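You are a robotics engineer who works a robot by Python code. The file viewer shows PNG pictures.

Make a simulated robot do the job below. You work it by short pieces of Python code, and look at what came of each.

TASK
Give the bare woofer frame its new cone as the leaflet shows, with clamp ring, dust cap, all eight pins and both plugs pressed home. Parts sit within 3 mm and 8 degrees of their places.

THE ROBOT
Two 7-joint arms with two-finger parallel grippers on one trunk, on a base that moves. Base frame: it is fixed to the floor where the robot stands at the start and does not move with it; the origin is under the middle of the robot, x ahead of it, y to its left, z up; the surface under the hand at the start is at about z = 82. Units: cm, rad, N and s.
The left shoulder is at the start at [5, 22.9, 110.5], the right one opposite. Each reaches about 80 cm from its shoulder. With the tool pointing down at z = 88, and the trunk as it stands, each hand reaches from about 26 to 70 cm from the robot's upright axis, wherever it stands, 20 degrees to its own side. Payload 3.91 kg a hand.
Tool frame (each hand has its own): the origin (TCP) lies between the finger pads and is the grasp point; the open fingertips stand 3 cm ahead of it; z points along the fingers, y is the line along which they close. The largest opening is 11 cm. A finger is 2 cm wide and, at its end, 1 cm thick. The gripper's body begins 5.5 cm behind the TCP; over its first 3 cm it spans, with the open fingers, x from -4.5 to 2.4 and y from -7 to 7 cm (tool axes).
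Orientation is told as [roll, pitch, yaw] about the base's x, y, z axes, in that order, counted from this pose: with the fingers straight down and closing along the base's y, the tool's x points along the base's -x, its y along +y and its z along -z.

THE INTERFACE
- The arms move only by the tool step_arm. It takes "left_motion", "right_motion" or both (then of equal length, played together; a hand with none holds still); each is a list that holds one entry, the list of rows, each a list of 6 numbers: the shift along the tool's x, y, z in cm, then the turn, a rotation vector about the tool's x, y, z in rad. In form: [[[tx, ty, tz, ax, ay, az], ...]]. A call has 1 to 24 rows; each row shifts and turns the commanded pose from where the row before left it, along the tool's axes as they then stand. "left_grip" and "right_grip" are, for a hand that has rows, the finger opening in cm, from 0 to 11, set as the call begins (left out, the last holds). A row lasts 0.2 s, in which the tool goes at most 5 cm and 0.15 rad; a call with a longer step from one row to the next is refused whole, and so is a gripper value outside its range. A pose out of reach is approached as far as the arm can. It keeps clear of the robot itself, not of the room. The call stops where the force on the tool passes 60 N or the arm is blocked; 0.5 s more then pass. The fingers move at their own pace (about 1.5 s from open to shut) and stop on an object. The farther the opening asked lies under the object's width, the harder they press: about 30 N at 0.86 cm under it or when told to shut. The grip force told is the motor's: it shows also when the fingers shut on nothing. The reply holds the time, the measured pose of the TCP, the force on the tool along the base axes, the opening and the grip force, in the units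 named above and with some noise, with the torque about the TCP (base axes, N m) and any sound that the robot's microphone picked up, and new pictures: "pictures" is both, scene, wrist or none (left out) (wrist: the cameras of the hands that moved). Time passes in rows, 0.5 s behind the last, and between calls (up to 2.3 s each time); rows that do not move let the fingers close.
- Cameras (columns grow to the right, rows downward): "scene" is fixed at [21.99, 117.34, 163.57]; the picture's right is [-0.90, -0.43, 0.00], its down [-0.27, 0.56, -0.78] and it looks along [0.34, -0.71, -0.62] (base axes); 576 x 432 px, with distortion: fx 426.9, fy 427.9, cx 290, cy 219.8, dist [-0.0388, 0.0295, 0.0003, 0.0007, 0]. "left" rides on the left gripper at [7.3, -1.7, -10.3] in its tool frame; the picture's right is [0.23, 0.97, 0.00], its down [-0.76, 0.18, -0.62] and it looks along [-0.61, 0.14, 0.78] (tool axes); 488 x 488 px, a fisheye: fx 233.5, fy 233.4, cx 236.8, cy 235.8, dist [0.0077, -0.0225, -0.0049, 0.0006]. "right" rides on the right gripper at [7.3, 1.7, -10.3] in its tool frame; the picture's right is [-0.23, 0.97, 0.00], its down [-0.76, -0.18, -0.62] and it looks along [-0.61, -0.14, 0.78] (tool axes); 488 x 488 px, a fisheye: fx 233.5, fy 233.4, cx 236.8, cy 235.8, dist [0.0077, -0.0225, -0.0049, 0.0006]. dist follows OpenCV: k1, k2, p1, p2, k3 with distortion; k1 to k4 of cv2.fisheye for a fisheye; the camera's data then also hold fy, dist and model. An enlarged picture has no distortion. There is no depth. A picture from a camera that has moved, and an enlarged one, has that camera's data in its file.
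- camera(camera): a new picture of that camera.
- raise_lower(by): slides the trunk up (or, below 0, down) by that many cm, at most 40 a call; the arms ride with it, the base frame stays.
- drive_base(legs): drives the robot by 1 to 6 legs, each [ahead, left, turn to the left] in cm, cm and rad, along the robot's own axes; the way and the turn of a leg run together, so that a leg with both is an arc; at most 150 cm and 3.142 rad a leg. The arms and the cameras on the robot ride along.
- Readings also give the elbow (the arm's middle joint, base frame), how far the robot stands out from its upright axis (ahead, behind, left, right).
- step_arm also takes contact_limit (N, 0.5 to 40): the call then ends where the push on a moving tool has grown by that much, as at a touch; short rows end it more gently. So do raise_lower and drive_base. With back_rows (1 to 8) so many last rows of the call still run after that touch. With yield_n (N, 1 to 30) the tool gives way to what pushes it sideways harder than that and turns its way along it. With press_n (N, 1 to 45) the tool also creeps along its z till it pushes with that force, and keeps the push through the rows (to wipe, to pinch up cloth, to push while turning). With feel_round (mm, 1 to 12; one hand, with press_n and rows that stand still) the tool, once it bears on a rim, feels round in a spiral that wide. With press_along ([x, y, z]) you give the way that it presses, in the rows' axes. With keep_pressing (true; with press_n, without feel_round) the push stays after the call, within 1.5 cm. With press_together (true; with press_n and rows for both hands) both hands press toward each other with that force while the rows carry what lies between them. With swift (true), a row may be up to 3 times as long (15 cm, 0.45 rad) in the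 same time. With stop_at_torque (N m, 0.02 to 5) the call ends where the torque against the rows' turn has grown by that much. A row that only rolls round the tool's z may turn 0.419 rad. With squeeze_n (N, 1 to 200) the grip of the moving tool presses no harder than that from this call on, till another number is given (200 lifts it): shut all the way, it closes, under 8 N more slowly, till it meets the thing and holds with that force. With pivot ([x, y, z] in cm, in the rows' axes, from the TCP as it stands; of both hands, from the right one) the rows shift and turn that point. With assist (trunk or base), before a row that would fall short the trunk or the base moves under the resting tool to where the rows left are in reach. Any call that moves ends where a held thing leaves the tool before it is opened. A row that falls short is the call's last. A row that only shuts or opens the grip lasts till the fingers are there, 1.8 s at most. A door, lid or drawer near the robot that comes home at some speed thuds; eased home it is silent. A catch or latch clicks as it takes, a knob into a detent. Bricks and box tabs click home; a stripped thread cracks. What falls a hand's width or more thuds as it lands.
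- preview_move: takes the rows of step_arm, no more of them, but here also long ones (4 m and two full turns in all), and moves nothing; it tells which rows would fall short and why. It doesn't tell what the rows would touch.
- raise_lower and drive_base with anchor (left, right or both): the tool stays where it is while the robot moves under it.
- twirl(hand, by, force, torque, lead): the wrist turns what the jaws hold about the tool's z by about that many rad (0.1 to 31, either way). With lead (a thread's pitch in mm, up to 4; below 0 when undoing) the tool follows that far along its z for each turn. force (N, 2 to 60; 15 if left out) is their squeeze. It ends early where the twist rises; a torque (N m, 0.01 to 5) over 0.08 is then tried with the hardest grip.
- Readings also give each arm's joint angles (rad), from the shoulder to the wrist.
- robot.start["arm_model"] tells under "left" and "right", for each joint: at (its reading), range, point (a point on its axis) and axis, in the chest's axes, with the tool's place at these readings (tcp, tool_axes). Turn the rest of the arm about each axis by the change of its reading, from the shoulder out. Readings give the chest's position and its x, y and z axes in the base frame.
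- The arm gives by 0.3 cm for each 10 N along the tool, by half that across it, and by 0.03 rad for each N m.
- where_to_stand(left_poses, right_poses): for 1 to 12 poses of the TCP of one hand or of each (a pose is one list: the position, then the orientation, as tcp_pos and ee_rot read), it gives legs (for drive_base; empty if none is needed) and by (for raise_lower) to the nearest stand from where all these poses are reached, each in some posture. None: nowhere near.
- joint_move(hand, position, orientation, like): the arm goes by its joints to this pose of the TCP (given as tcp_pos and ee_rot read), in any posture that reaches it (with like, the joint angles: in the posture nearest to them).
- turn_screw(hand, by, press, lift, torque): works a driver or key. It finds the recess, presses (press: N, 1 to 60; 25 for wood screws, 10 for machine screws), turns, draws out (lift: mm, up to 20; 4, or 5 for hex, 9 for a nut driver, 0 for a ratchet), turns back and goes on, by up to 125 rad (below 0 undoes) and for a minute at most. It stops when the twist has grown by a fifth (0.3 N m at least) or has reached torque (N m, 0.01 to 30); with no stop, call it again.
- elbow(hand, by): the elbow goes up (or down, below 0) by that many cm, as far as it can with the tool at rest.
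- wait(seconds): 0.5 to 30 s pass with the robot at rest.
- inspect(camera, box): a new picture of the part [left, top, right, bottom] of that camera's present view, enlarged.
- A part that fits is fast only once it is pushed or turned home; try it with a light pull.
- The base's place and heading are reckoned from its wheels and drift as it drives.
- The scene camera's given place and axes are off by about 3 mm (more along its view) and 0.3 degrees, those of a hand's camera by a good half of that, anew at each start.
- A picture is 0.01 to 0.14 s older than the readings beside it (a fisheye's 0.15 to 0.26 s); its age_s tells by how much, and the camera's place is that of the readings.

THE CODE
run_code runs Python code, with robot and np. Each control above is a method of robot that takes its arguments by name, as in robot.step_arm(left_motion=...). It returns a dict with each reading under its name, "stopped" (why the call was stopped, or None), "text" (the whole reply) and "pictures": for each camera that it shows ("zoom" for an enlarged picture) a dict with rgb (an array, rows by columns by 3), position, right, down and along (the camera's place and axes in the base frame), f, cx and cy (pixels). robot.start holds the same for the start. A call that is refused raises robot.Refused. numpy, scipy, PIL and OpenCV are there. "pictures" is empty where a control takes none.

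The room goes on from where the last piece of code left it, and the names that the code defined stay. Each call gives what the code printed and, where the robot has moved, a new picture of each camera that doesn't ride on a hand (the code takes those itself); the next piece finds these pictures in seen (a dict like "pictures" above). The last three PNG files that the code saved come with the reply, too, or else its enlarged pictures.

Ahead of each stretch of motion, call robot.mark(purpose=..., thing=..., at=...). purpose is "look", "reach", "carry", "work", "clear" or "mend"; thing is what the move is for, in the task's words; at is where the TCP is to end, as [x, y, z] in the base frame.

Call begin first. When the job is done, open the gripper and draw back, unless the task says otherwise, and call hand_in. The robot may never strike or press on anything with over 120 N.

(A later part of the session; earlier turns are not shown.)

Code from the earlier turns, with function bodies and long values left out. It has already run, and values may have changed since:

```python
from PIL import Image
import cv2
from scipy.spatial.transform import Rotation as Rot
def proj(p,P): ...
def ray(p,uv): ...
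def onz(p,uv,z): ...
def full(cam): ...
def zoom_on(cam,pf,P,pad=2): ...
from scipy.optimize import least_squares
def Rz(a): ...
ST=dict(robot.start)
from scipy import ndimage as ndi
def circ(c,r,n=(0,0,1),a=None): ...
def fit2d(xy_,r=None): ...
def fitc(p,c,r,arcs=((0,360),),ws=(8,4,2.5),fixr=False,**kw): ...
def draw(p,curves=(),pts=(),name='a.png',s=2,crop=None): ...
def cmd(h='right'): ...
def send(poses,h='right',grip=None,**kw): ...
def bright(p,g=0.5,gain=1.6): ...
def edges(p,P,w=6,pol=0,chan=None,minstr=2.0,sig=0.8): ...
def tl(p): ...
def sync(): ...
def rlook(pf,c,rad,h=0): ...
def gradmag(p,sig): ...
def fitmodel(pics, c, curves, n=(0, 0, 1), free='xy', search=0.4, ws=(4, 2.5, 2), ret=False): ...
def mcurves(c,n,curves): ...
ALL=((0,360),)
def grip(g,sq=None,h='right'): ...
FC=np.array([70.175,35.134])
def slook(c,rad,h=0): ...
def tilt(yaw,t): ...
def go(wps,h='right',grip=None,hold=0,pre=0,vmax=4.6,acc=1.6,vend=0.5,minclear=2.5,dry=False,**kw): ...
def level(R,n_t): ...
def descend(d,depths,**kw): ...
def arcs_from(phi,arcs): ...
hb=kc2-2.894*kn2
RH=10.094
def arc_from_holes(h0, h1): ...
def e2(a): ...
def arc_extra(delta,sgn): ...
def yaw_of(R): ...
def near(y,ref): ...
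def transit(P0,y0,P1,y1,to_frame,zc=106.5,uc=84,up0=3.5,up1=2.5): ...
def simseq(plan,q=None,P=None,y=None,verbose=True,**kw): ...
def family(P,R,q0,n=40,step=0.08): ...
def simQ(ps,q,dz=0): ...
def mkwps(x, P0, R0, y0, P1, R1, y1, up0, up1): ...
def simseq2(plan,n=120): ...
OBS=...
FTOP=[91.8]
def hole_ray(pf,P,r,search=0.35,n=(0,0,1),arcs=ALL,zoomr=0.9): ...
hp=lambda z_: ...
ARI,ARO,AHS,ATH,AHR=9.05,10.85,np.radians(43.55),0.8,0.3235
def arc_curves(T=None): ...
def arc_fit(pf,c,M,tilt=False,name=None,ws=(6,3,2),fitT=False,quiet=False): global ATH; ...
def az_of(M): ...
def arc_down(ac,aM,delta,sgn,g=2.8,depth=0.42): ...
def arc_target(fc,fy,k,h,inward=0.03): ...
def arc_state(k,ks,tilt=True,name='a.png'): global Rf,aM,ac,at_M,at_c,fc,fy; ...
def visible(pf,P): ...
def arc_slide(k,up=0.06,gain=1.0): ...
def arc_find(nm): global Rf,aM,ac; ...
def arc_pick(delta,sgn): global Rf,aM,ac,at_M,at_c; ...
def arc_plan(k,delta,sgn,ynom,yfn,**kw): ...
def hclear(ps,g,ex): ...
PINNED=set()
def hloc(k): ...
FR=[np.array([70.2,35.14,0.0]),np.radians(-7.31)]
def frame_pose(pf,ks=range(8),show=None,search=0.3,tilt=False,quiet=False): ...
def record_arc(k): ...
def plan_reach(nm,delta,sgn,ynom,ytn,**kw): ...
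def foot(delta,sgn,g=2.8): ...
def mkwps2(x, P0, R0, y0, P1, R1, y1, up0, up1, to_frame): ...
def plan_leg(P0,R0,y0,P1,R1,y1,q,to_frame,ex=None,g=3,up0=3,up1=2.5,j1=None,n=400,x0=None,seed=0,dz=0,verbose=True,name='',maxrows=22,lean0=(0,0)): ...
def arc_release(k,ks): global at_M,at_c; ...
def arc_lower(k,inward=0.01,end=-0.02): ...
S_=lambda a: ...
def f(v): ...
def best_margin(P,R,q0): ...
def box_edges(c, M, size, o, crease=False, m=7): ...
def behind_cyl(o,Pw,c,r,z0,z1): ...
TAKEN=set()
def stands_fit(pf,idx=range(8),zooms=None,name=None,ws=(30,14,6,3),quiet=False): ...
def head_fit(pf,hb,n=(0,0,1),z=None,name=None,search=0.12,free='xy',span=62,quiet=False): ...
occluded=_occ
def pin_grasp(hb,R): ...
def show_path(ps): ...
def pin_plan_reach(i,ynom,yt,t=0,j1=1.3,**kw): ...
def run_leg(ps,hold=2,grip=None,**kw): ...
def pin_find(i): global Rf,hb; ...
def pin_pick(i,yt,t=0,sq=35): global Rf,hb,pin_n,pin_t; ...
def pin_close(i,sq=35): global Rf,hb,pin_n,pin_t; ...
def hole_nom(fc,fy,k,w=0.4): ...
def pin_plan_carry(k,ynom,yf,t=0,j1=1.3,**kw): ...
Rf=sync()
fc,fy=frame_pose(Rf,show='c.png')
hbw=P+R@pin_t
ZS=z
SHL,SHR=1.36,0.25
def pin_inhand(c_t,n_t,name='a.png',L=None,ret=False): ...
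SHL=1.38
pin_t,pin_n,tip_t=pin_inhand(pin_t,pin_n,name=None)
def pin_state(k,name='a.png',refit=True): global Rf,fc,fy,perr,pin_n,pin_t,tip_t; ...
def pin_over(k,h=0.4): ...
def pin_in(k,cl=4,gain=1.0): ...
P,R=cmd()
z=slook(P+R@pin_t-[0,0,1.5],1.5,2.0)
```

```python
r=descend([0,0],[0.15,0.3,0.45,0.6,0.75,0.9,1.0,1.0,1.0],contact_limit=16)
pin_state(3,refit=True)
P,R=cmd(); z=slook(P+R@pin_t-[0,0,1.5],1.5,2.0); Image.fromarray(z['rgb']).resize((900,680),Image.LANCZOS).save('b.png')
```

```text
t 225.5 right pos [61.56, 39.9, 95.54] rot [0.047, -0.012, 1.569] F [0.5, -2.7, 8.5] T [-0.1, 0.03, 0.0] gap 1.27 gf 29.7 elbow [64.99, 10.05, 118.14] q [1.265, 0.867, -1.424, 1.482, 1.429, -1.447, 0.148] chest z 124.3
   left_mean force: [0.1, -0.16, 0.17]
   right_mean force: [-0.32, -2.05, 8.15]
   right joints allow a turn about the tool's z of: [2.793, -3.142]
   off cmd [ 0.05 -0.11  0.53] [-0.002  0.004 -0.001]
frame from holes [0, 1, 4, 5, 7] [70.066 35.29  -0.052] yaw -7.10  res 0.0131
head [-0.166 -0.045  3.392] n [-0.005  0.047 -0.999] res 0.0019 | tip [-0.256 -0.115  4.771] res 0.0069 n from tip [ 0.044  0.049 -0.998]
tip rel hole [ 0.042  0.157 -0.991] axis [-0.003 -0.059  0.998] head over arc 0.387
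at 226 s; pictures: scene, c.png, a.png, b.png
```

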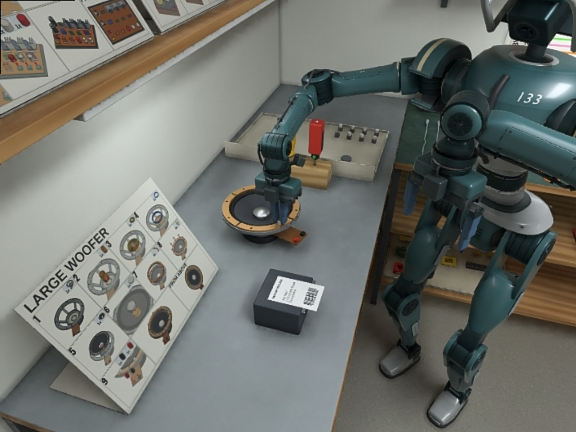

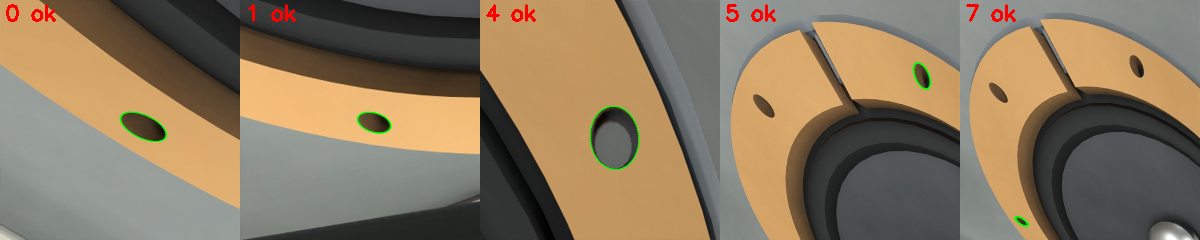

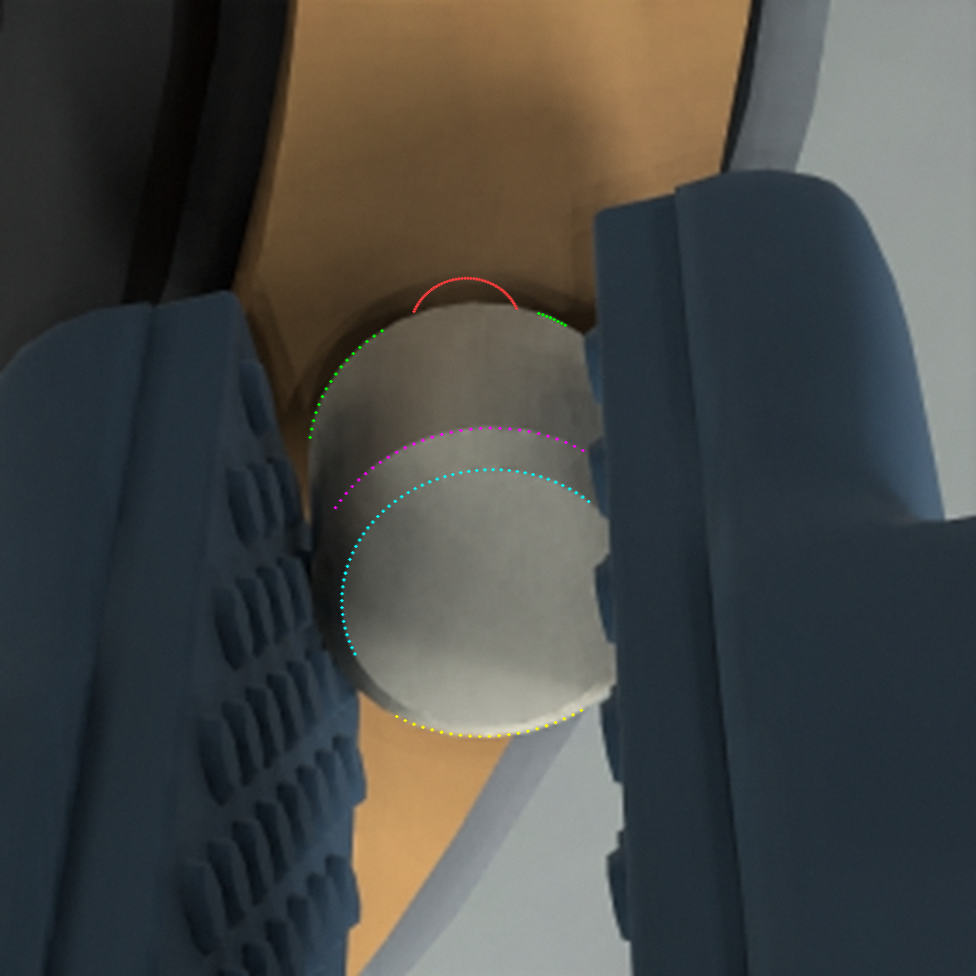

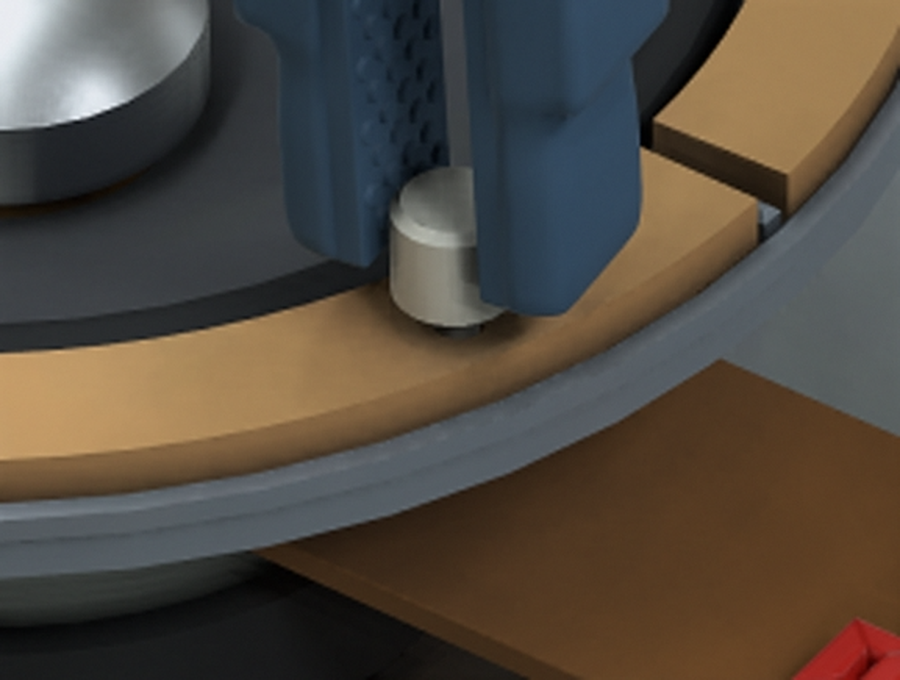

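```python
pin_n=np.array([-0.010,0.046,-0.999]); tip_t=pin_t-SHL*pin_n
def scene_hole(z,P,r=AHR):
    c,_,res=fitmodel(z,P,[(r,0,ALL)],search=0.3,ws=(4,2.5,2)); return c
h4=hole_nom(FR[0],FR[1],4,1); a0=scene_hole(ZS,h4); zn=slook(hbw-[0,0,1.5],1.5,2.0); print('hole 4 shift',(scene_hole(zn,h4)-a0).round(3))
SH0={k:scene_hole(slook(hole_nom(FR[0],FR[1],k,1),1.5),hole_nom(FR[0],FR[1],k,1)) for k in (0,1,2,4,6,7)}; print({k:(v-hole_nom(FR[0],FR[1],k,1)).round(3) for k,v in SH0.items()})
frame_pose(Rf,ks=(0,1,4,5,6,7),tilt=True)
z=slook(np.r_[FC,82],8,9); Image.fromarray(bright(z)['rgb']).resize((1152,870),Image.LANCZOS).save('b.png')
```

```text
hole 4 shift [ 0.001 -0.009  0.   ]
{0: array([-0.058,  0.048,  0.   ]), 1: array([-0.079,  0.04 ,  0.   ]), 2: array([-0.14 ,  0.027,  0.   ]), 4: array([-0.083, -0.003,  0.   ]), 6: array([-0.251, -0.308,  0.   ]), 7: array([-0.032,  0.017,  0.   ])}
frame from holes [0, 1, 4, 5, 7] [70.068 35.287 -0.059] yaw -7.07 [ 0.002 -0.   ] res 0.0132
at 226 s; pictures: b.png
```

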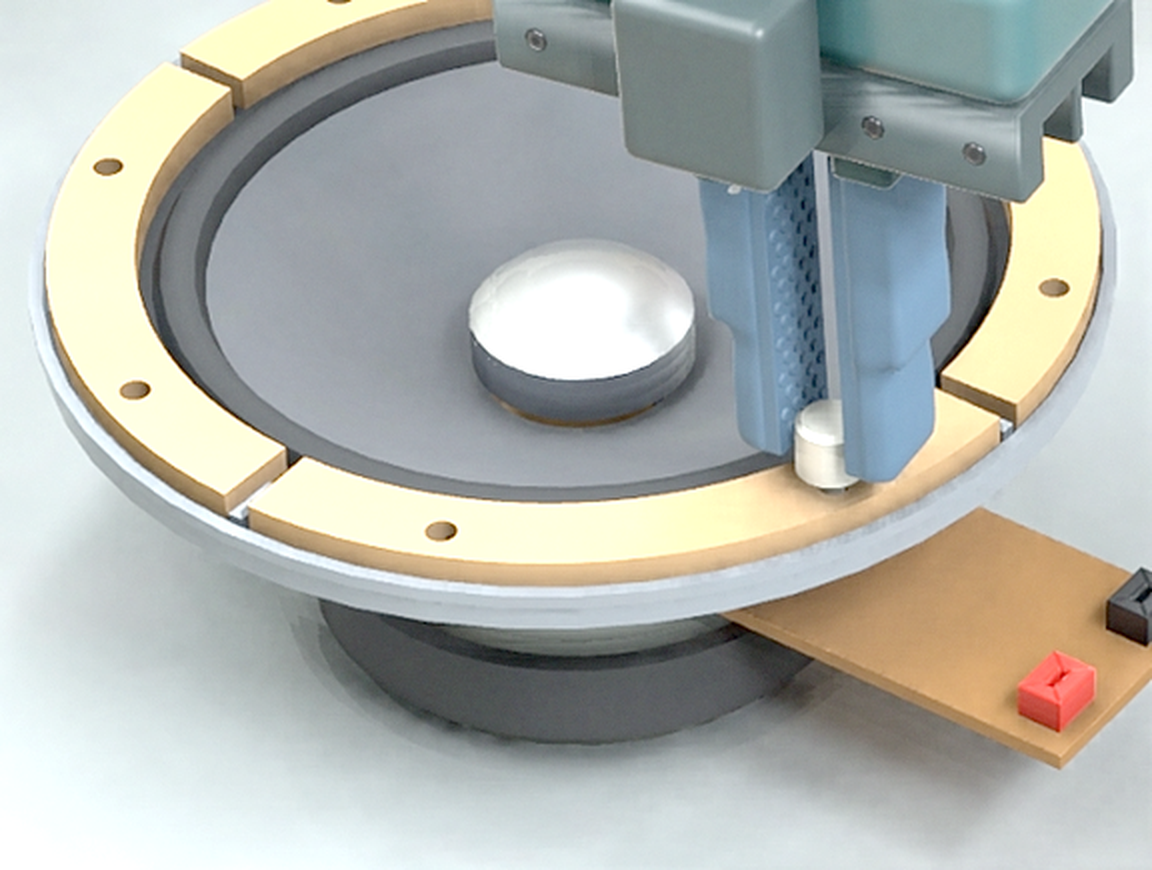

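```python
def tipping(ks=(0,7)):
    print('far holes moved',{k:(scene_hole(slook(hole_nom(FR[0],FR[1],k,1),1.5),SH0[k])-SH0[k])[:2].round(3).tolist() for k in ks})
r=descend([0,-0.04],[0.15,0.3,0.45,0.6,0.72,0.72,0.72],contact_limit=10)
pin_state(3,refit=False); tipping()
P,R=cmd(); z=slook(P+R@pin_t-[0,0,1.5],1.5,2.0); Image.fromarray(z['rgb']).resize((900,680),Image.LANCZOS).save('b.png')
```

```text
t 227.1 right pos [61.6, 39.98, 95.04] rot [0.046, -0.016, 1.57] F [1.7, -1.9, 11.4] T [-0.02, -0.03, -0.03] gap 1.27 gf 29.8 elbow [64.98, 9.68, 117.98] q [1.255, 0.867, -1.424, 1.482, 1.421, -1.433, 0.15] chest z 124.3
   left_mean force: [0.09, -0.39, -0.06]
   right_mean force: [0.46, -0.99, 11.95]
   right joints allow a turn about the tool's z of: [2.793, -3.142]
   heard: snap
   off cmd [ 0.15 -0.07  0.24] [ 0.001 -0.001  0.   ]
frame from holes [0, 1, 4, 5] [70.103 35.185 -0.095] yaw -7.06  res 0.0094
tip rel hole [ 0.052  0.089 -1.475] axis [-0.001 -0.009  1.   ] head over arc -0.095
far holes moved {0: [-0.0, -0.002], 7: [-0.0, -0.001]}
at 227 s; pictures: scene, c.png, b.png
```

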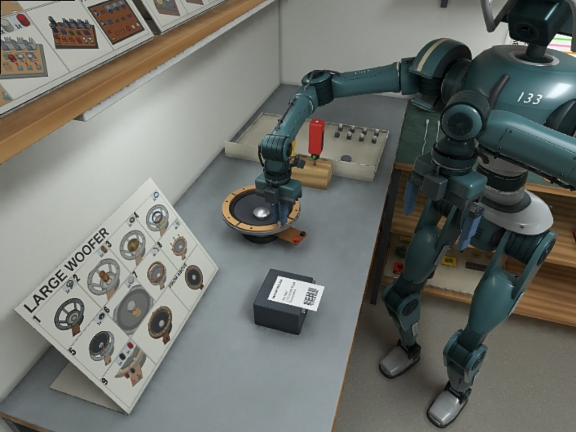

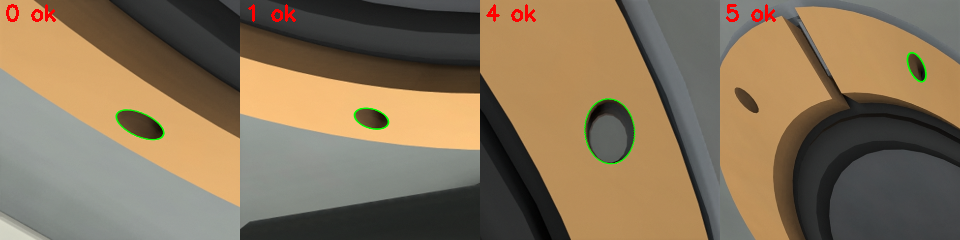

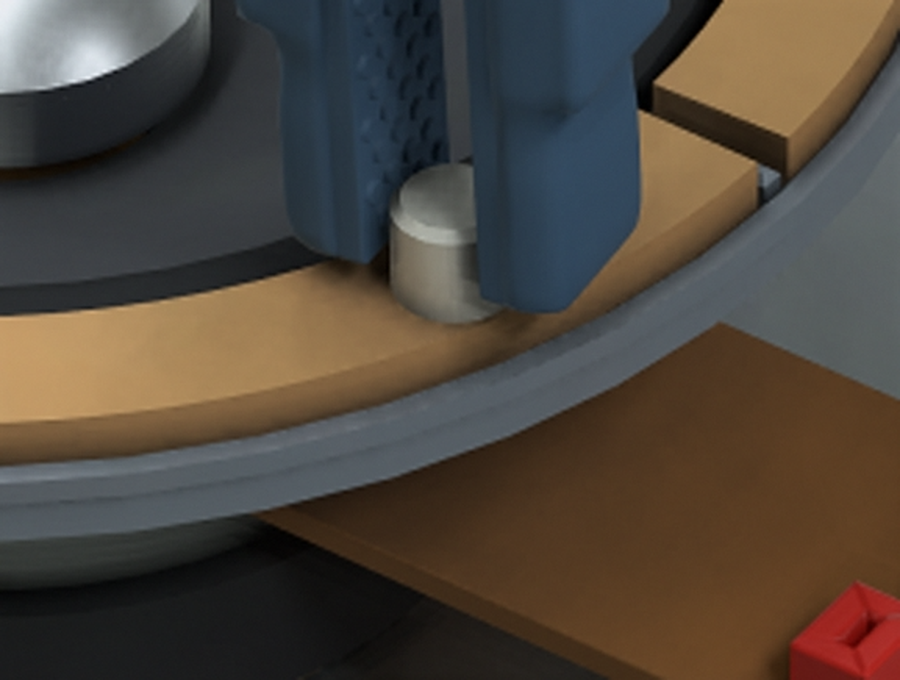

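```python
r=descend([0,0],[-0.35,-0.65,-0.85,-0.9,-0.9,-0.9])
pin_state(3,refit=False); tipping()
```

```text
t 228.4 right pos [61.6, 40.0, 95.04] rot [0.047, -0.013, 1.57] F [1.3, 2.4, -3.8] T [0.06, -0.11, -0.02] gap 1.27 gf 29.5 elbow [64.98, 9.68, 117.98] q [1.257, 0.867, -1.424, 1.485, 1.419, -1.44, 0.154] chest z 124.2
   left_mean force: [-0.16, -0.06, -0.17]
   right_mean force: [1.33, 2.21, -4.4]
   right joints allow a turn about the tool's z of: [2.793, -3.142]
   off cmd [ 0.11  0.   -0.86] [-0.006  0.002  0.   ]
frame from holes [0, 1, 4, 5] [70.142 35.145 -0.016] yaw -7.14  res 0.0132
tip rel hole [ 0.051  0.077 -1.483] axis [-0.002 -0.005  1.   ] head over arc -0.103
far holes moved {0: [-0.0, 0.0], 7: [-0.001, 0.001]}
at 228 s; pictures: scene, c.png
```

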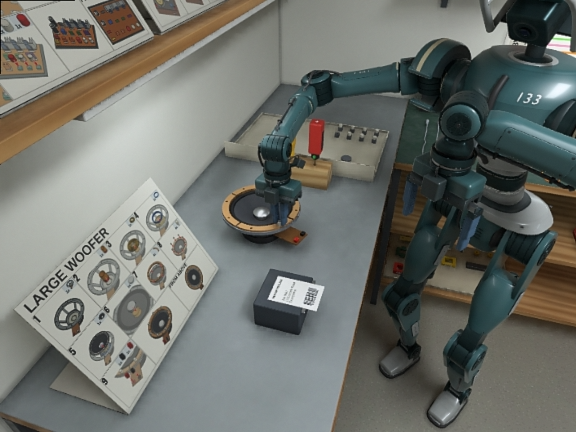

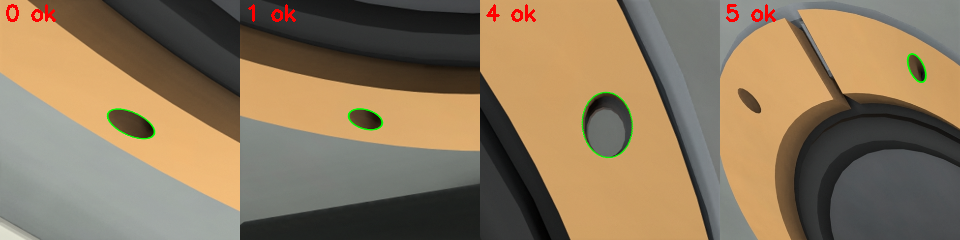

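```python
def frame_pose(pf,ks=range(8),show=None,search=0.3,tilt=False,quiet=False):
    obs=[]; ims=[]; gap=ST['right_finger_gap']; o_=pf['position']
    for k in ks:
        pinned=k in PINNED
        L,r=(np.r_[RH*e2(np.pi/8+k*np.pi/4),0.8],0.7) if pinned else hloc(k); P=FR[0]+[0,0,91]+Rz(FR[1])@L
        if not visible(pf,P) or occluded(pf,P[None],gap)[0] or (pinned and occluded(pf,circ(P+[0,0,1.1],0.7)[::15],gap).any()): continue
        try:
            if pinned:
                zz=rlook(pf,P,1.2,1.2); d=o_-P; az=np.arctan2(d[1],d[0]); va=np.arctan2(np.hypot(*d[:2]),d[2])
                M=[(0.70,0,arcs_from(az,((-70,70),)))]*int(va>0.2)+[(0.70,1.08,arcs_from(az,((110,250),) if va<0.7 else ((100,125),(235,260))))]+[(0.58,1.19,arcs_from(az,((-60,60),(150,210)) if va>0.85 else ((-60,60),)))]
                c,_,res=fitmodel(zz,P,M,search=search,ws=(4,2.5,2)); good=res<0.008; cv=mcurves(c,np.array([0,0,1.]),M); c=c+[0,0,0.6]; L=L+[0,0,0.6]
            else:
                zz=rlook(pf,P,1.0); c,_,res=fitmodel(zz,P,[(r,0,ALL)],search=search,ws=(3,2)); c,rr,res,pts=fitc(zz,c,r,ws=(2,)); good=abs(rr-r)<0.02 and res<0.009 and len(pts)>100; cv=[circ(c,r)]
        except Exception as e: continue
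        im=cv2.resize(draw(zz,cv,name=None,s=1),(240,240)); cv2.putText(im,'%d %s'%(k,'ok' if good else 'no'),(5,20),0,0.7,(255,0,0),2); ims.append(im)
        if good: obs.append((k,ray(zz,proj(zz,c))[0],L))
    if show and ims: Image.fromarray(np.hstack(ims)).save(show)
    def f(v):
        Q=Rot.from_rotvec([v[4]*tilt,v[5]*tilt,0]).as_matrix()@Rz(v[3]); c=np.r_[v[:2],91+v[2]]
        return np.concatenate([np.cross(c+Q@L-o_,d) for k,d,L in obs]+[1e-4*v[4:],[0.02*(v[2]),1.0*(v[3]-FR[1])]])
    o=least_squares(f,[*FR[0],FR[1],0,0],loss='soft_l1',f_scale=0.02)
    if not quiet: print('frame from',[k for k,_,_ in obs],o.x[:3].round(3),'yaw %.2f'%np.degrees(o.x[3]),o.x[4:].round(4) if tilt else '','res %.4f'%np.abs(o.fun).max())
    return o.x[:3],o.x[3]
def pin_release(k):
    global Rf,fc,fy
    P,R=cmd(); robot.mark(purpose='clear',thing='pin',at=(P+[0,0,3]).tolist())
    r=send([(P,R)]*3,grip=2.8); Rf=sync(); fc,fy=frame_pose(Rf,ks=[j for j in range(8) if j!=k],show='c.png')
    H=hole_nom(fc,fy,k,0); c=head_fit(Rf,H,name='a.png',search=0.2,quiet=True); print('head rel nominal (z assumed)',(c-H).round(3)); PINNED.add(k); FTOP[0]=93.0
    z=slook(H-[0,0,1.0],1.6,2.0); Image.fromarray(z['rgb']).resize((768,580),Image.LANCZOS).save('b.png')
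pin_release(3)
ps,Pg=pin_plan_reach(7,90,30,j1=1.65)
```

```text
t 229.8 right pos [61.6, 40.01, 95.05] rot [0.043, -0.014, 1.57] F [-0.1, -0.5, 0.4] T [0.0, -0.02, -0.02] gap 2.76 gf 0.0 elbow [64.98, 9.68, 117.98] q [1.257, 0.866, -1.424, 1.482, 1.419, -1.44, 0.152] chest z 124.2
   left_mean force: [-0.03, -0.1, 0.25]
   right_mean force: [-0.09, 0.18, 0.2]
   right joints allow a turn about the tool's z of: [2.793, -3.142]
   off cmd [ 0.07  0.03 -0.02] [-0.001 -0.001  0.001]
frame from [0, 1, 4, 5] [70.137 35.138 -0.022] yaw -7.13  res 0.0129
head rel nominal (z assumed) [ 0.049 -0.001  0.   ]
 cost 21.6 23 rows arm 6.0 hand 2.8 wall 3.5 err 0.02 dq 0.13 mar 0.25 s6 1.02 L 91 q [ 1.57  2.28 -2.25  0.98  1.99 -1.02 -0.82] lean [-0.02 -0.03] yawf [0.16 0.53 0.66]
67 30 96.3 | 67 30 98.6 | 70 26 99.1 | 72 22 99.4 | 74 18 99.6 | 76 14 99.7 | 79 10 99.8 | 80 6 99.8 | 82 1 99.8 | 83 -3 99.8 | 84 -7 99.8 | 84 -12 99.8 | 82 -16 99.6 | 81 -20 99.2 | 79 -24 98.7 | 77 -28 98.0 | 75 -32 97.1 | 73 -36 96.2 | 71 -40 95.1 | 69 -44 93.5 | 68 -46 91.3 | 68 -46 89.4 | 68 -46 88.9
at 230 s; pictures: scene, c.png, a.png, b.png
```

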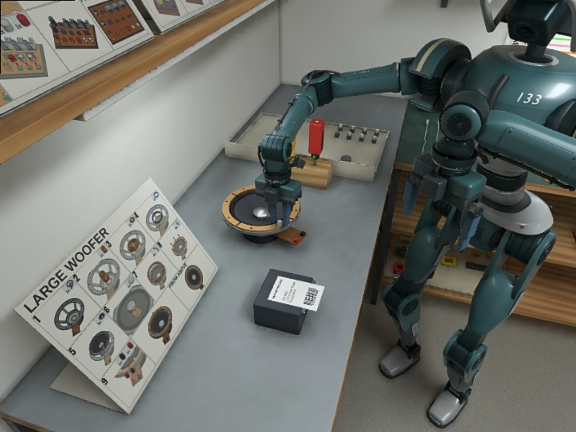

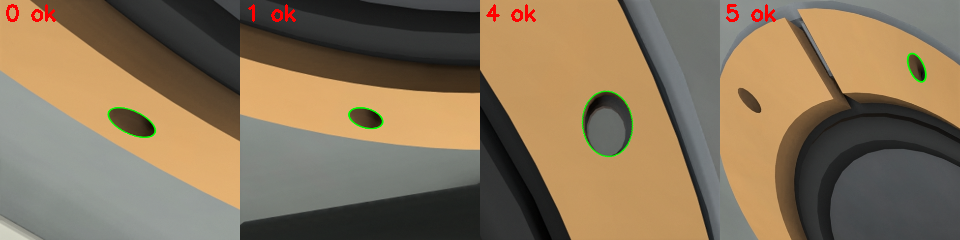

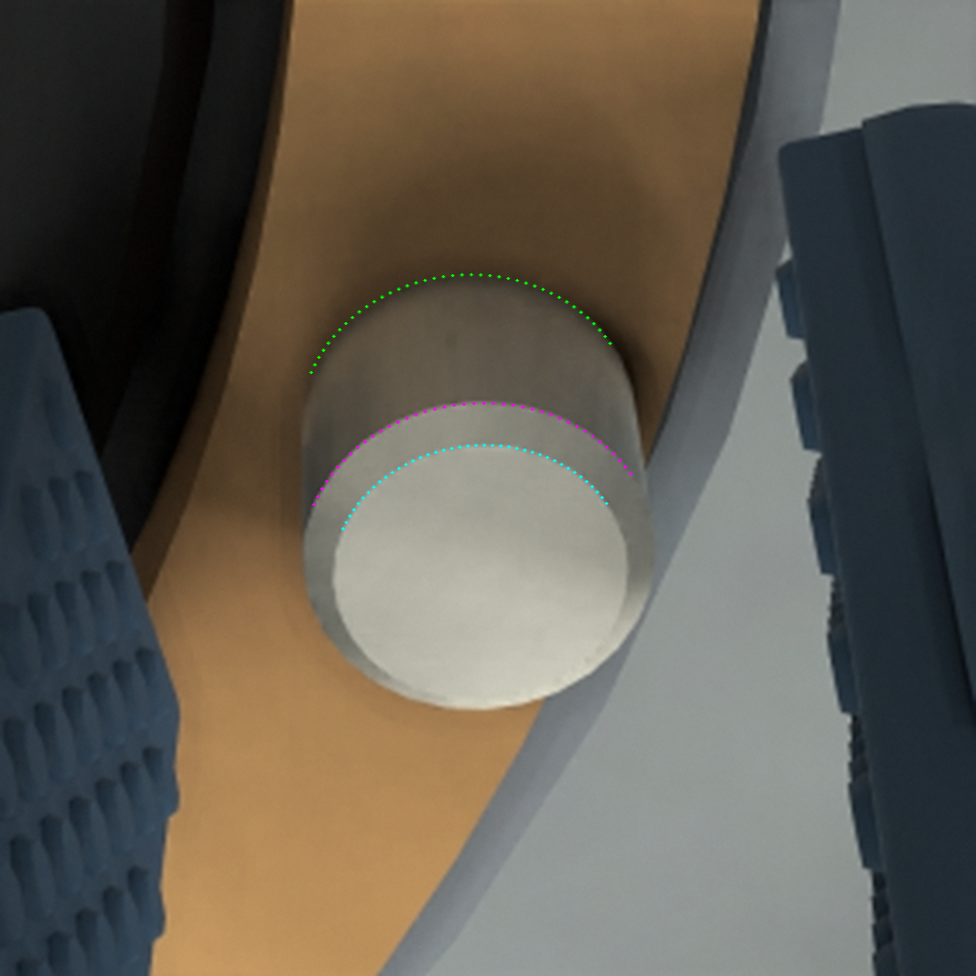

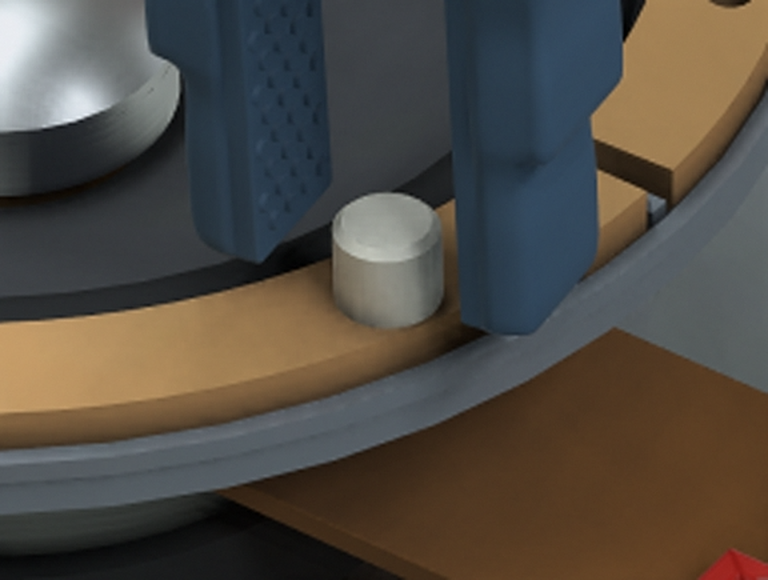

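```python
def pin_head_inhand(c_t,n_t,name=None):
    pf=full('right'); zz=tl(zoom_on('right',tl(pf),np.vstack([circ(c_t+1.2*n_t,0.9,n_t),circ(c_t-1.6*n_t,0.5,n_t)])))
    Mh=[(0.70,0,((-45,68),)),(0.70,1.08,((-45,45),)),(0.58,1.19,((-55,100),)),(0.70,1.08,((135,200),))]
    c,n,res=fitmodel(zz,c_t,Mh,n=n_t,free='xyn',search=0,ws=(7,4,2.5,2))
    if name: draw(zz,mcurves(c,n,Mh),[],name)
    print('head in hand',c.round(3),'n',n.round(3),'res %.4f'%res); return c,n
def pin_close(i,sq=35):
    global pin_t,pin_n,tip_t
    r=grip(0,sq); pin_find(i); P,R=cmd(); pin_t,pin_n=pin_head_inhand(R.T@(hb-P),R.T@[0,0,1.],'b.png'); tip_t=pin_t-SHL*pin_n; TAKEN.add(i); OBS[i]=(OBS[i][0],1.2,84.2)
    return 1.15<r['right_finger_gap']<1.45
def pin_plan_carry(k,ynom,yf,t=0,j1=1.3,h=0.9,**kw):
    P,R=cmd(); y=near(yaw_of(R),np.radians(ynom)); Rp=level(tilt(np.radians(yf),t),pin_n); Pp=hole_nom(FR[0],FR[1],k)+[0,0,h]-Rp@tip_t
    ps,q,x=plan_leg(P,R,y,Pp,Rp,np.radians(yf),np.array(ST['right_joint angles']),True,ex=np.array([tip_t-0.15*pin_n]),g=1.4,up0=3.2,up1=1.8,n=300,j1=j1,**kw); show_path(ps); return ps,Pp
FR[0]=np.array([70.16,35.15,0.0]); FR[1]=np.radians(-7.25)
robot.mark(purpose='reach',thing='pin',at=Pg.tolist())
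r=run_leg(ps); pin_find(7)
if pin_pick(7,30): ps,Pp=pin_plan_carry(2,30,80,maxrows=23)
```

```text
t 235.0 right pos [73.97, -36.21, 89.26] rot [-0.001, 0.006, 0.523] F [-0.1, -0.2, -0.2] T [0.02, 0.0, 0.0] gap 2.76 gf 0.0 elbow [49.29, -26.78, 122.59] q [1.597, 2.295, -2.22, 0.984, 1.936, -1.049, -0.813] chest z 124.3
   right joints allow a turn about the tool's z of: [4.014, -2.094]
   off cmd [-0.06 -0.22  0.38] [-0.004  0.005 -0.001]
stands [6, 7, 5, 2, 3] shift [ 0.012 -0.015  0.033] yaw 0.47 res 0.0021 n=166
head bottom [ 74.057 -35.934  84.223] res 0.0018
head bottom in tool [-0.154  0.107  5.112]
t 237.0 right pos [74.07, -35.94, 87.43] rot [-0.001, 0.006, 0.523] F [-0.1, -0.1, 0.0] T [-0.02, -0.04, 0.01] gap 2.76 gf 0.1 elbow [49.62, -26.39, 121.22] q [1.667, 2.276, -2.278, 0.937, 1.923, -1.033, -0.826] chest z 124.3
   left_mean force: [-0.03, 0.1, -0.29]
   right_mean force: [0.18, 0.12, -0.38]
   right joints allow a turn about the tool's z of: [4.014, -2.094]
   off cmd [ 0.01 -0.01 -0.08] [-0.004  0.005 -0.001]
stands [6, 7, 5, 2, 3] shift [-0.116 -0.062  0.108] yaw 0.38 res 0.0020 n=166
head bottom [ 73.926 -35.995  84.298] res 0.0017
head bottom in tool [0.109 0.066 3.275]
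error [-0.034  0.053  0.059]
t 237.8 right pos [74.08, -35.94, 87.43] rot [0.0, 0.002, 0.525] F [0.3, -0.4, -0.7] T [-0.02, 0.03, -0.03] gap 1.25 gf 29.8 elbow [49.62, -26.39, 121.22] q [1.667, 2.276, -2.278, 0.937, 1.923, -1.033, -0.826] chest z 124.3
   left_mean force: [-0.13, -0.09, 0.03]
   right_mean force: [-0.19, -0.02, -0.36]
   right joints allow a turn about the tool's z of: [4.014, -2.094]
   off cmd [ 0.02  0.05 -0.14] [0.    0.001 0.   ]
stands [6, 7, 5, 2, 3] shift [-0.123 -0.066  0.097] yaw 0.40 res 0.0020 n=149
head bottom [ 73.977 -36.069  84.287] res 0.0041
head bottom in tool [ 0.101 -0.024  3.285]
head in hand [0.089 0.025 3.285] n [ 0.009 -0.041 -0.999] res 0.0021
 cost 21.4 24 rows arm 7.0 hand 2.8 wall 2.1 err 0.00 dq 0.13 mar 0.26 s6 1.05 L 92 q [ 1.35  0.68 -1.43  1.08  1.38 -1.5   0.12] lean [-0.01  0.02] yawf [0.52 0.65 1.  ]
68 -46 88.8 | 68 -46 91.0 | 69 -45 91.8 | 70 -41 92.4 | 72 -38 92.9 | 74 -34 94.1 | 76 -30 95.4 | 78 -26 96.8 | 80 -23 98.0 | 81 -18 99.1 | 83 -14 99.6 | 83 -10 99.7 | 83 -5 99.7 | 83 -0 99.7 | 82 4 99.7 | 82 9 99.7 | 80 13 99.6 | 79 17 99.6 | 78 22 99.6 | 76 26 99.5 | 75 30 99.5 | 74 34 99.3 | 73 35 97.9 | 73 35 97.4
at 238 s; pictures: scene, a.png, b.png
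```

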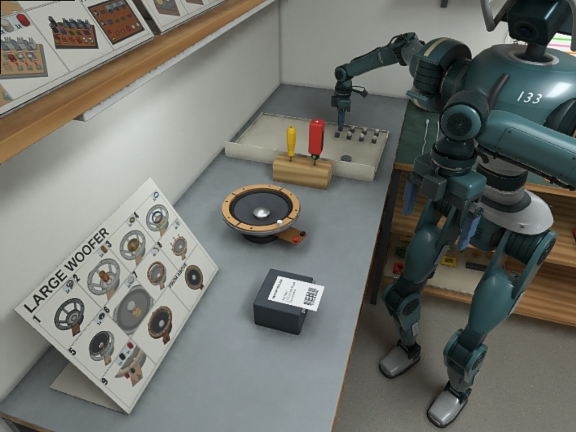

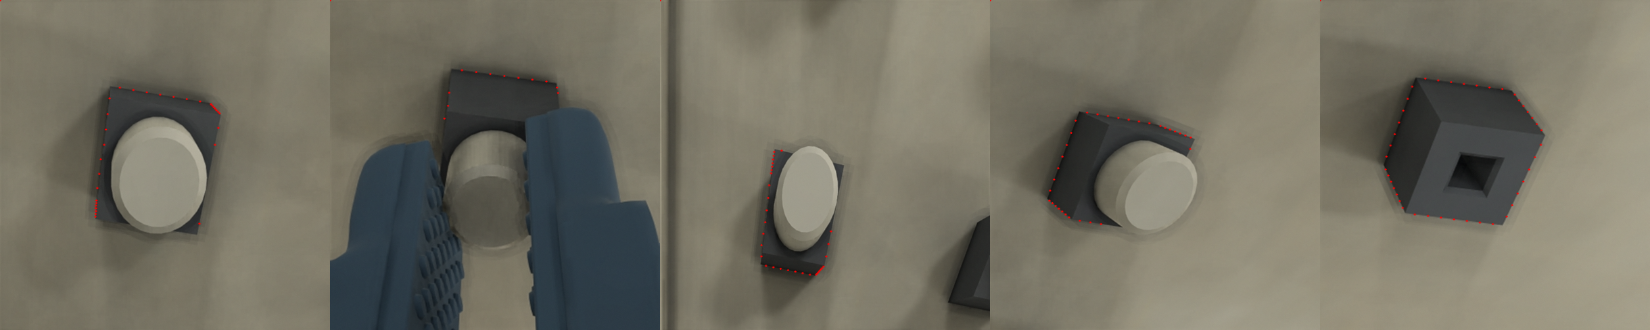

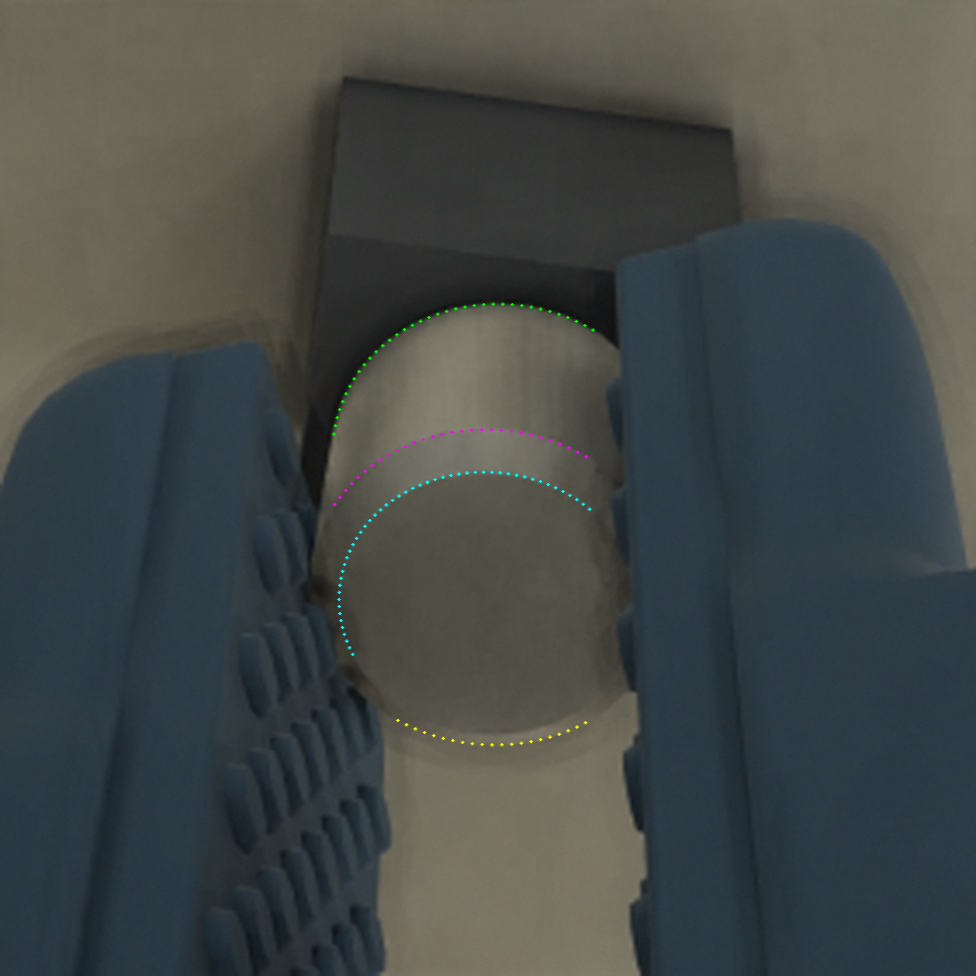

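```python
def pin_state(k,name='a.png',refit=True):
    global Rf,fc,fy,pin_t,pin_n,tip_t,perr
    Rf=sync(); P,R=cmd(); fc,fy=frame_pose(Rf,ks=[j for j in range(8) if j!=k],show='c.png')
    H=hole_nom(fc,fy,k)
    if refit:
        pin_t,pin_n,tip_t=pin_inhand(pin_t,pin_n,name=name)
        Ha=hole_nom(fc,fy,k,1); d=Rf['position']-Ha; az=np.arctan2(d[1],d[0]); zz=rlook(Rf,Ha,1.0)
        c,_,res=fitmodel(zz,Ha,[(AHR,0,arcs_from(az,((-85,85),)))],search=0.15,ws=(4,2.5,2)); print('arc hole seen vs model',(c-Ha)[:2].round(3),'res %.4f'%res)
        if res<0.006: H=H+0.6*(c-Ha)
    tw=P+R@tip_t; perr=tw-H
    print('tip rel hole',perr.round(3),'axis',(R@pin_n).round(3),'head over arc %.3f'%((P+R@pin_t)[2]-H[2]))
robot.mark(purpose='carry',thing='pin',at=(Pp-[0,0,SHL+0.9]).tolist())
r=run_leg(ps); pin_state(2)
```

```text
t 242.9 right pos [67.62, 45.08, 97.29] rot [-0.036, 0.006, 1.393] F [-0.5, 0.8, 0.0] T [-0.04, 0.0, 0.03] gap 1.25 gf 29.6 elbow [63.04, 15.58, 119.17] q [1.356, 0.679, -1.438, 1.072, 1.393, -1.499, 0.11] chest z 124.3
   right joints allow a turn about the tool's z of: [2.793, -2.967]
   off cmd [ 0.2   0.06 -0.07] [ 0.004  0.004 -0.003]
frame from [0, 1, 3, 7] [70.181 35.264 -0.052] yaw -7.18  res 0.0127
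head [0.085 0.023 3.285] n [ 0.014 -0.038 -0.999] res 0.0018 | tip [0.064 0.072 4.664] res 0.0007 n from tip [ 0.015 -0.036 -0.999]
arc hole seen vs model [-0.05   0.013] res 0.0015
tip rel hole [0.251 0.133 0.898] axis [ 0.001 -0.009  1.   ] head over arc 2.277
at 243 s; pictures: scene, c.png, a.png
```

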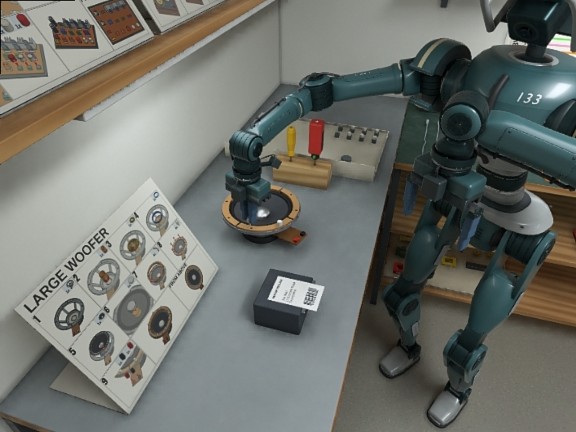

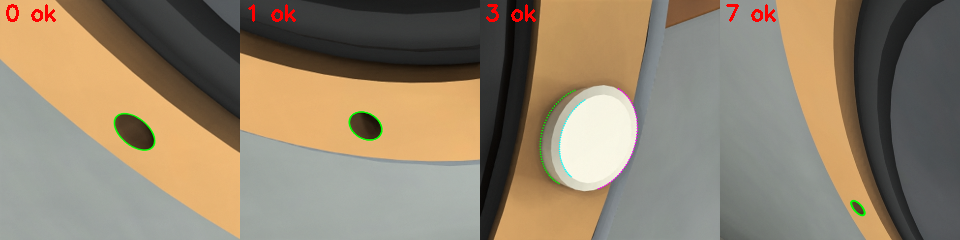

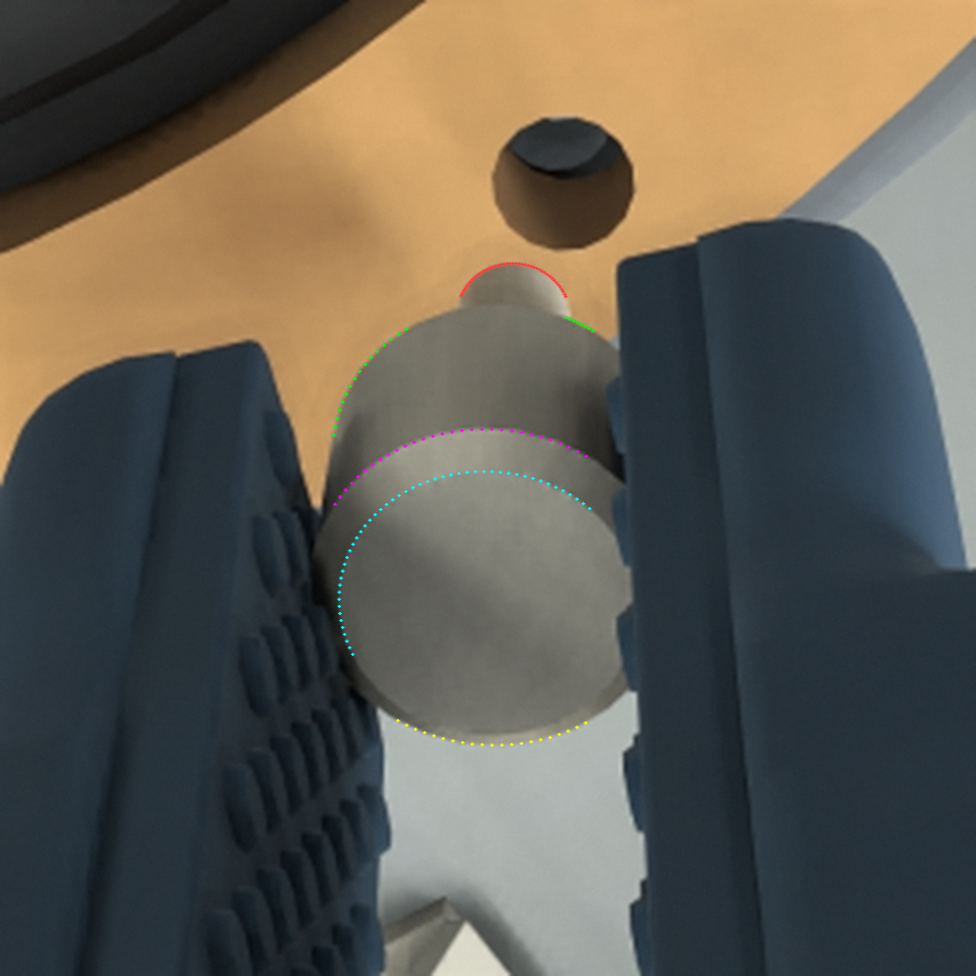

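```python
def through_hole(pf,Ha,Hf,name=None):
    # Ha: arc hole's top centre as seen; Hf: guess of the frame's hole (0.8 lower)
    o=pf['position']; zz=rlook(pf,Ha-[0,0,0.3],0.6); zz=dict(zz); im=zz['rgb'].astype(float); zz['rgb']=np.clip(255*(im/255)**0.6*1.25,0,255).astype(np.uint8)
    a=np.radians(np.arange(0,360,4.)); c=np.array(Hf,float); n=0; res=1
    def vis(c):
        Pw=circ(c,0.265,a=a); q=Pw+(o-Pw)*((Ha[2]-Pw[:,2])/(o[2]-Pw[:,2]))[:,None]
        return Pw,(np.linalg.norm(q[:,:2]-Ha[:2],axis=1)<AHR-0.025)&(np.linalg.norm(Pw[:,:2]-Ha[:2],axis=1)<AHR-0.012)
    G=np.sqrt(gradmag(zz,1.2)); best=(-1,c)
    for dx in np.arange(-0.07,0.071,0.007):
        for dy in np.arange(-0.07,0.071,0.007):
            Pw,ok=vis(c+[dx,dy,0])
            if ok.sum()>=14:
                s=ndi.map_coordinates(G,proj(zz,Pw[ok])[:,::-1].T,order=1).mean()*min(1,ok.sum()/24)**0.5
                if s>best[0]: best=(s,c+[dx,dy,0])
    c=best[1]; Pw,ok=vis(c); e,ok2=edges(zz,Pw,2,minstr=1.0); e=e[ok&ok2]
    if len(e)>=10: xy,_,res=fit2d(onz(zz,e,c[2])[:,:2],0.265); c=np.r_[xy,c[2]]
    if name: draw(zz,[circ(Ha,AHR)[::3],circ(Ha-[0,0,0.8],AHR)[::5],circ(c,0.265)[::5]],e,name)
    print('frame hole seen rel arc hole',(c-Ha)[:2].round(3),'rel model',(c-Hf)[:2].round(3),'n',len(e),'res %.4f'%res); return c,len(e),res
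Ha=hole_nom(fc,fy,2,1)+[-0.05,0.013,0]
through_hole(Rf,Ha,hole_nom(fc,fy,2,0)-[0,0,0.8],'a.png')
```

```text
frame hole seen rel arc hole [ 0.054 -0.009] rel model [0.004 0.002] n 26 res 0.0015
at 243 s; pictures: a.png
```

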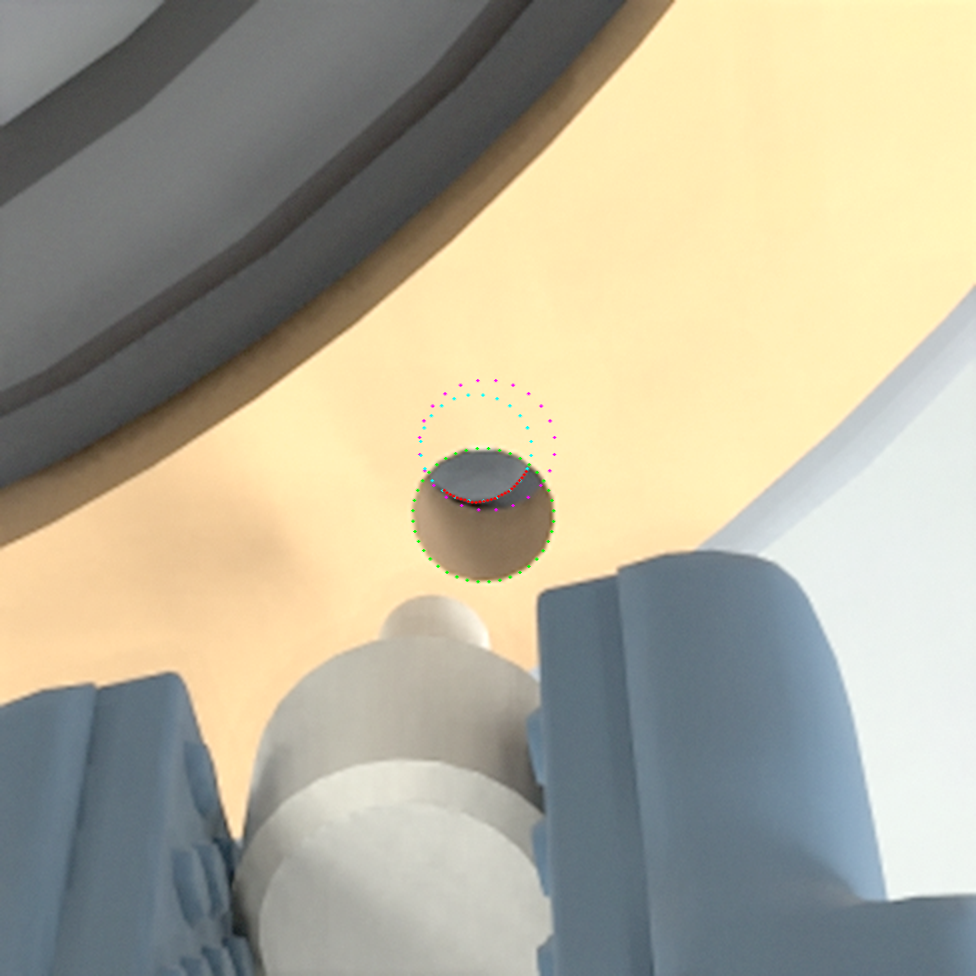

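```python
AIM={}
def pin_state(k,name='a.png',refit=True,aim=False):
    global Rf,fc,fy,pin_t,pin_n,tip_t,perr
    Rf=sync(); P,R=cmd(); fc,fy=frame_pose(Rf,ks=[j for j in range(8) if j!=k],show='c.png'); H0=hole_nom(fc,fy,k,0)
    if refit: pin_t,pin_n,tip_t=pin_inhand(pin_t,pin_n,name=name)
    if aim:
        Ha=hole_nom(fc,fy,k,1); d=Rf['position']-Ha; az=np.arctan2(d[1],d[0]); zz=rlook(Rf,Ha,1.0)
        Ha,_,res=fitmodel(zz,Ha,[(AHR,0,arcs_from(az,((-100,100),)))],search=0.15,ws=(4,2.5,2))
        Hf,n_,res2=through_hole(Rf,Ha,H0-[0,0,0.8],'b.png'); Hf=Hf+[0,0,0.8]
        if n_<16 or res2>0.004 or np.linalg.norm(Hf-H0)>0.06: print('  (frame hole not trusted)'); Hf=H0
        AIM[k]=(Hf+0.3*(Ha-Hf)-H0)*[1,1,0]; print('arc hole rel frame hole',(Ha-Hf)[:2].round(3),'aim',AIM[k].round(3))
    H=H0+AIM[k]; perr=P+R@tip_t-H
    print('tip rel aim',perr.round(3),'axis',(R@pin_n).round(3),'head over arc %.3f'%((P+R@pin_t)[2]-H[2]))
def pin_over(k,h=0.35):
    P,R=cmd(); R1=level(R,pin_n); P1=P+R@tip_t-perr+[0,0,h]-R1@tip_t
    return send([((P+P1)/2+[0,0,0.1],R1),(P1,R1),(P1,R1),(P1,R1)])
pin_state(2,aim=True); r=pin_over(2); pin_state(2)
```

```text
frame from [0, 1, 3, 7] [70.181 35.264 -0.052] yaw -7.18  res 0.0127
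head [0.085 0.023 3.285] n [ 0.014 -0.038 -0.999] res 0.0018 | tip [0.064 0.072 4.664] res 0.0008 n from tip [ 0.015 -0.036 -0.999]
frame hole seen rel arc hole [ 0.054 -0.008] rel model [0.004 0.002] n 26 res 0.0017
arc hole rel frame hole [-0.054  0.008] aim [-0.012  0.005  0.   ]
tip rel aim [0.233 0.135 0.897] axis [ 0.001 -0.009  1.   ] head over arc 2.277
t 244.3 right pos [67.48, 44.92, 96.75] rot [-0.038, 0.014, 1.393] F [-0.4, -0.4, -0.2] T [0.0, -0.02, 0.01] gap 1.25 gf 29.8 elbow [63.05, 15.37, 118.62] q [1.347, 0.677, -1.443, 1.08, 1.386, -1.497, 0.12] chest z 124.3
   left_mean force: [0.1, 0.22, 0.33]
   right_mean force: [-0.25, 0.21, -0.13]
   right joints allow a turn about the tool's z of: [2.793, -3.142]
   off cmd [ 0.05 -0.23 -0.01] [ 0.001 -0.002 -0.   ]
frame from [0, 1, 3, 7] [70.182 35.173 -0.231] yaw -7.22  res 0.0149
head [0.086 0.023 3.285] n [ 0.013 -0.038 -0.999] res 0.0017 | tip [0.067 0.071 4.664] res 0.0006 n from tip [ 0.014 -0.036 -0.999]
tip rel aim [-0.033 -0.059  0.355] axis [-0.005 -0.001  1.   ] head over arc 1.734
at 244 s; pictures: scene, b.png, c.png, a.png
```

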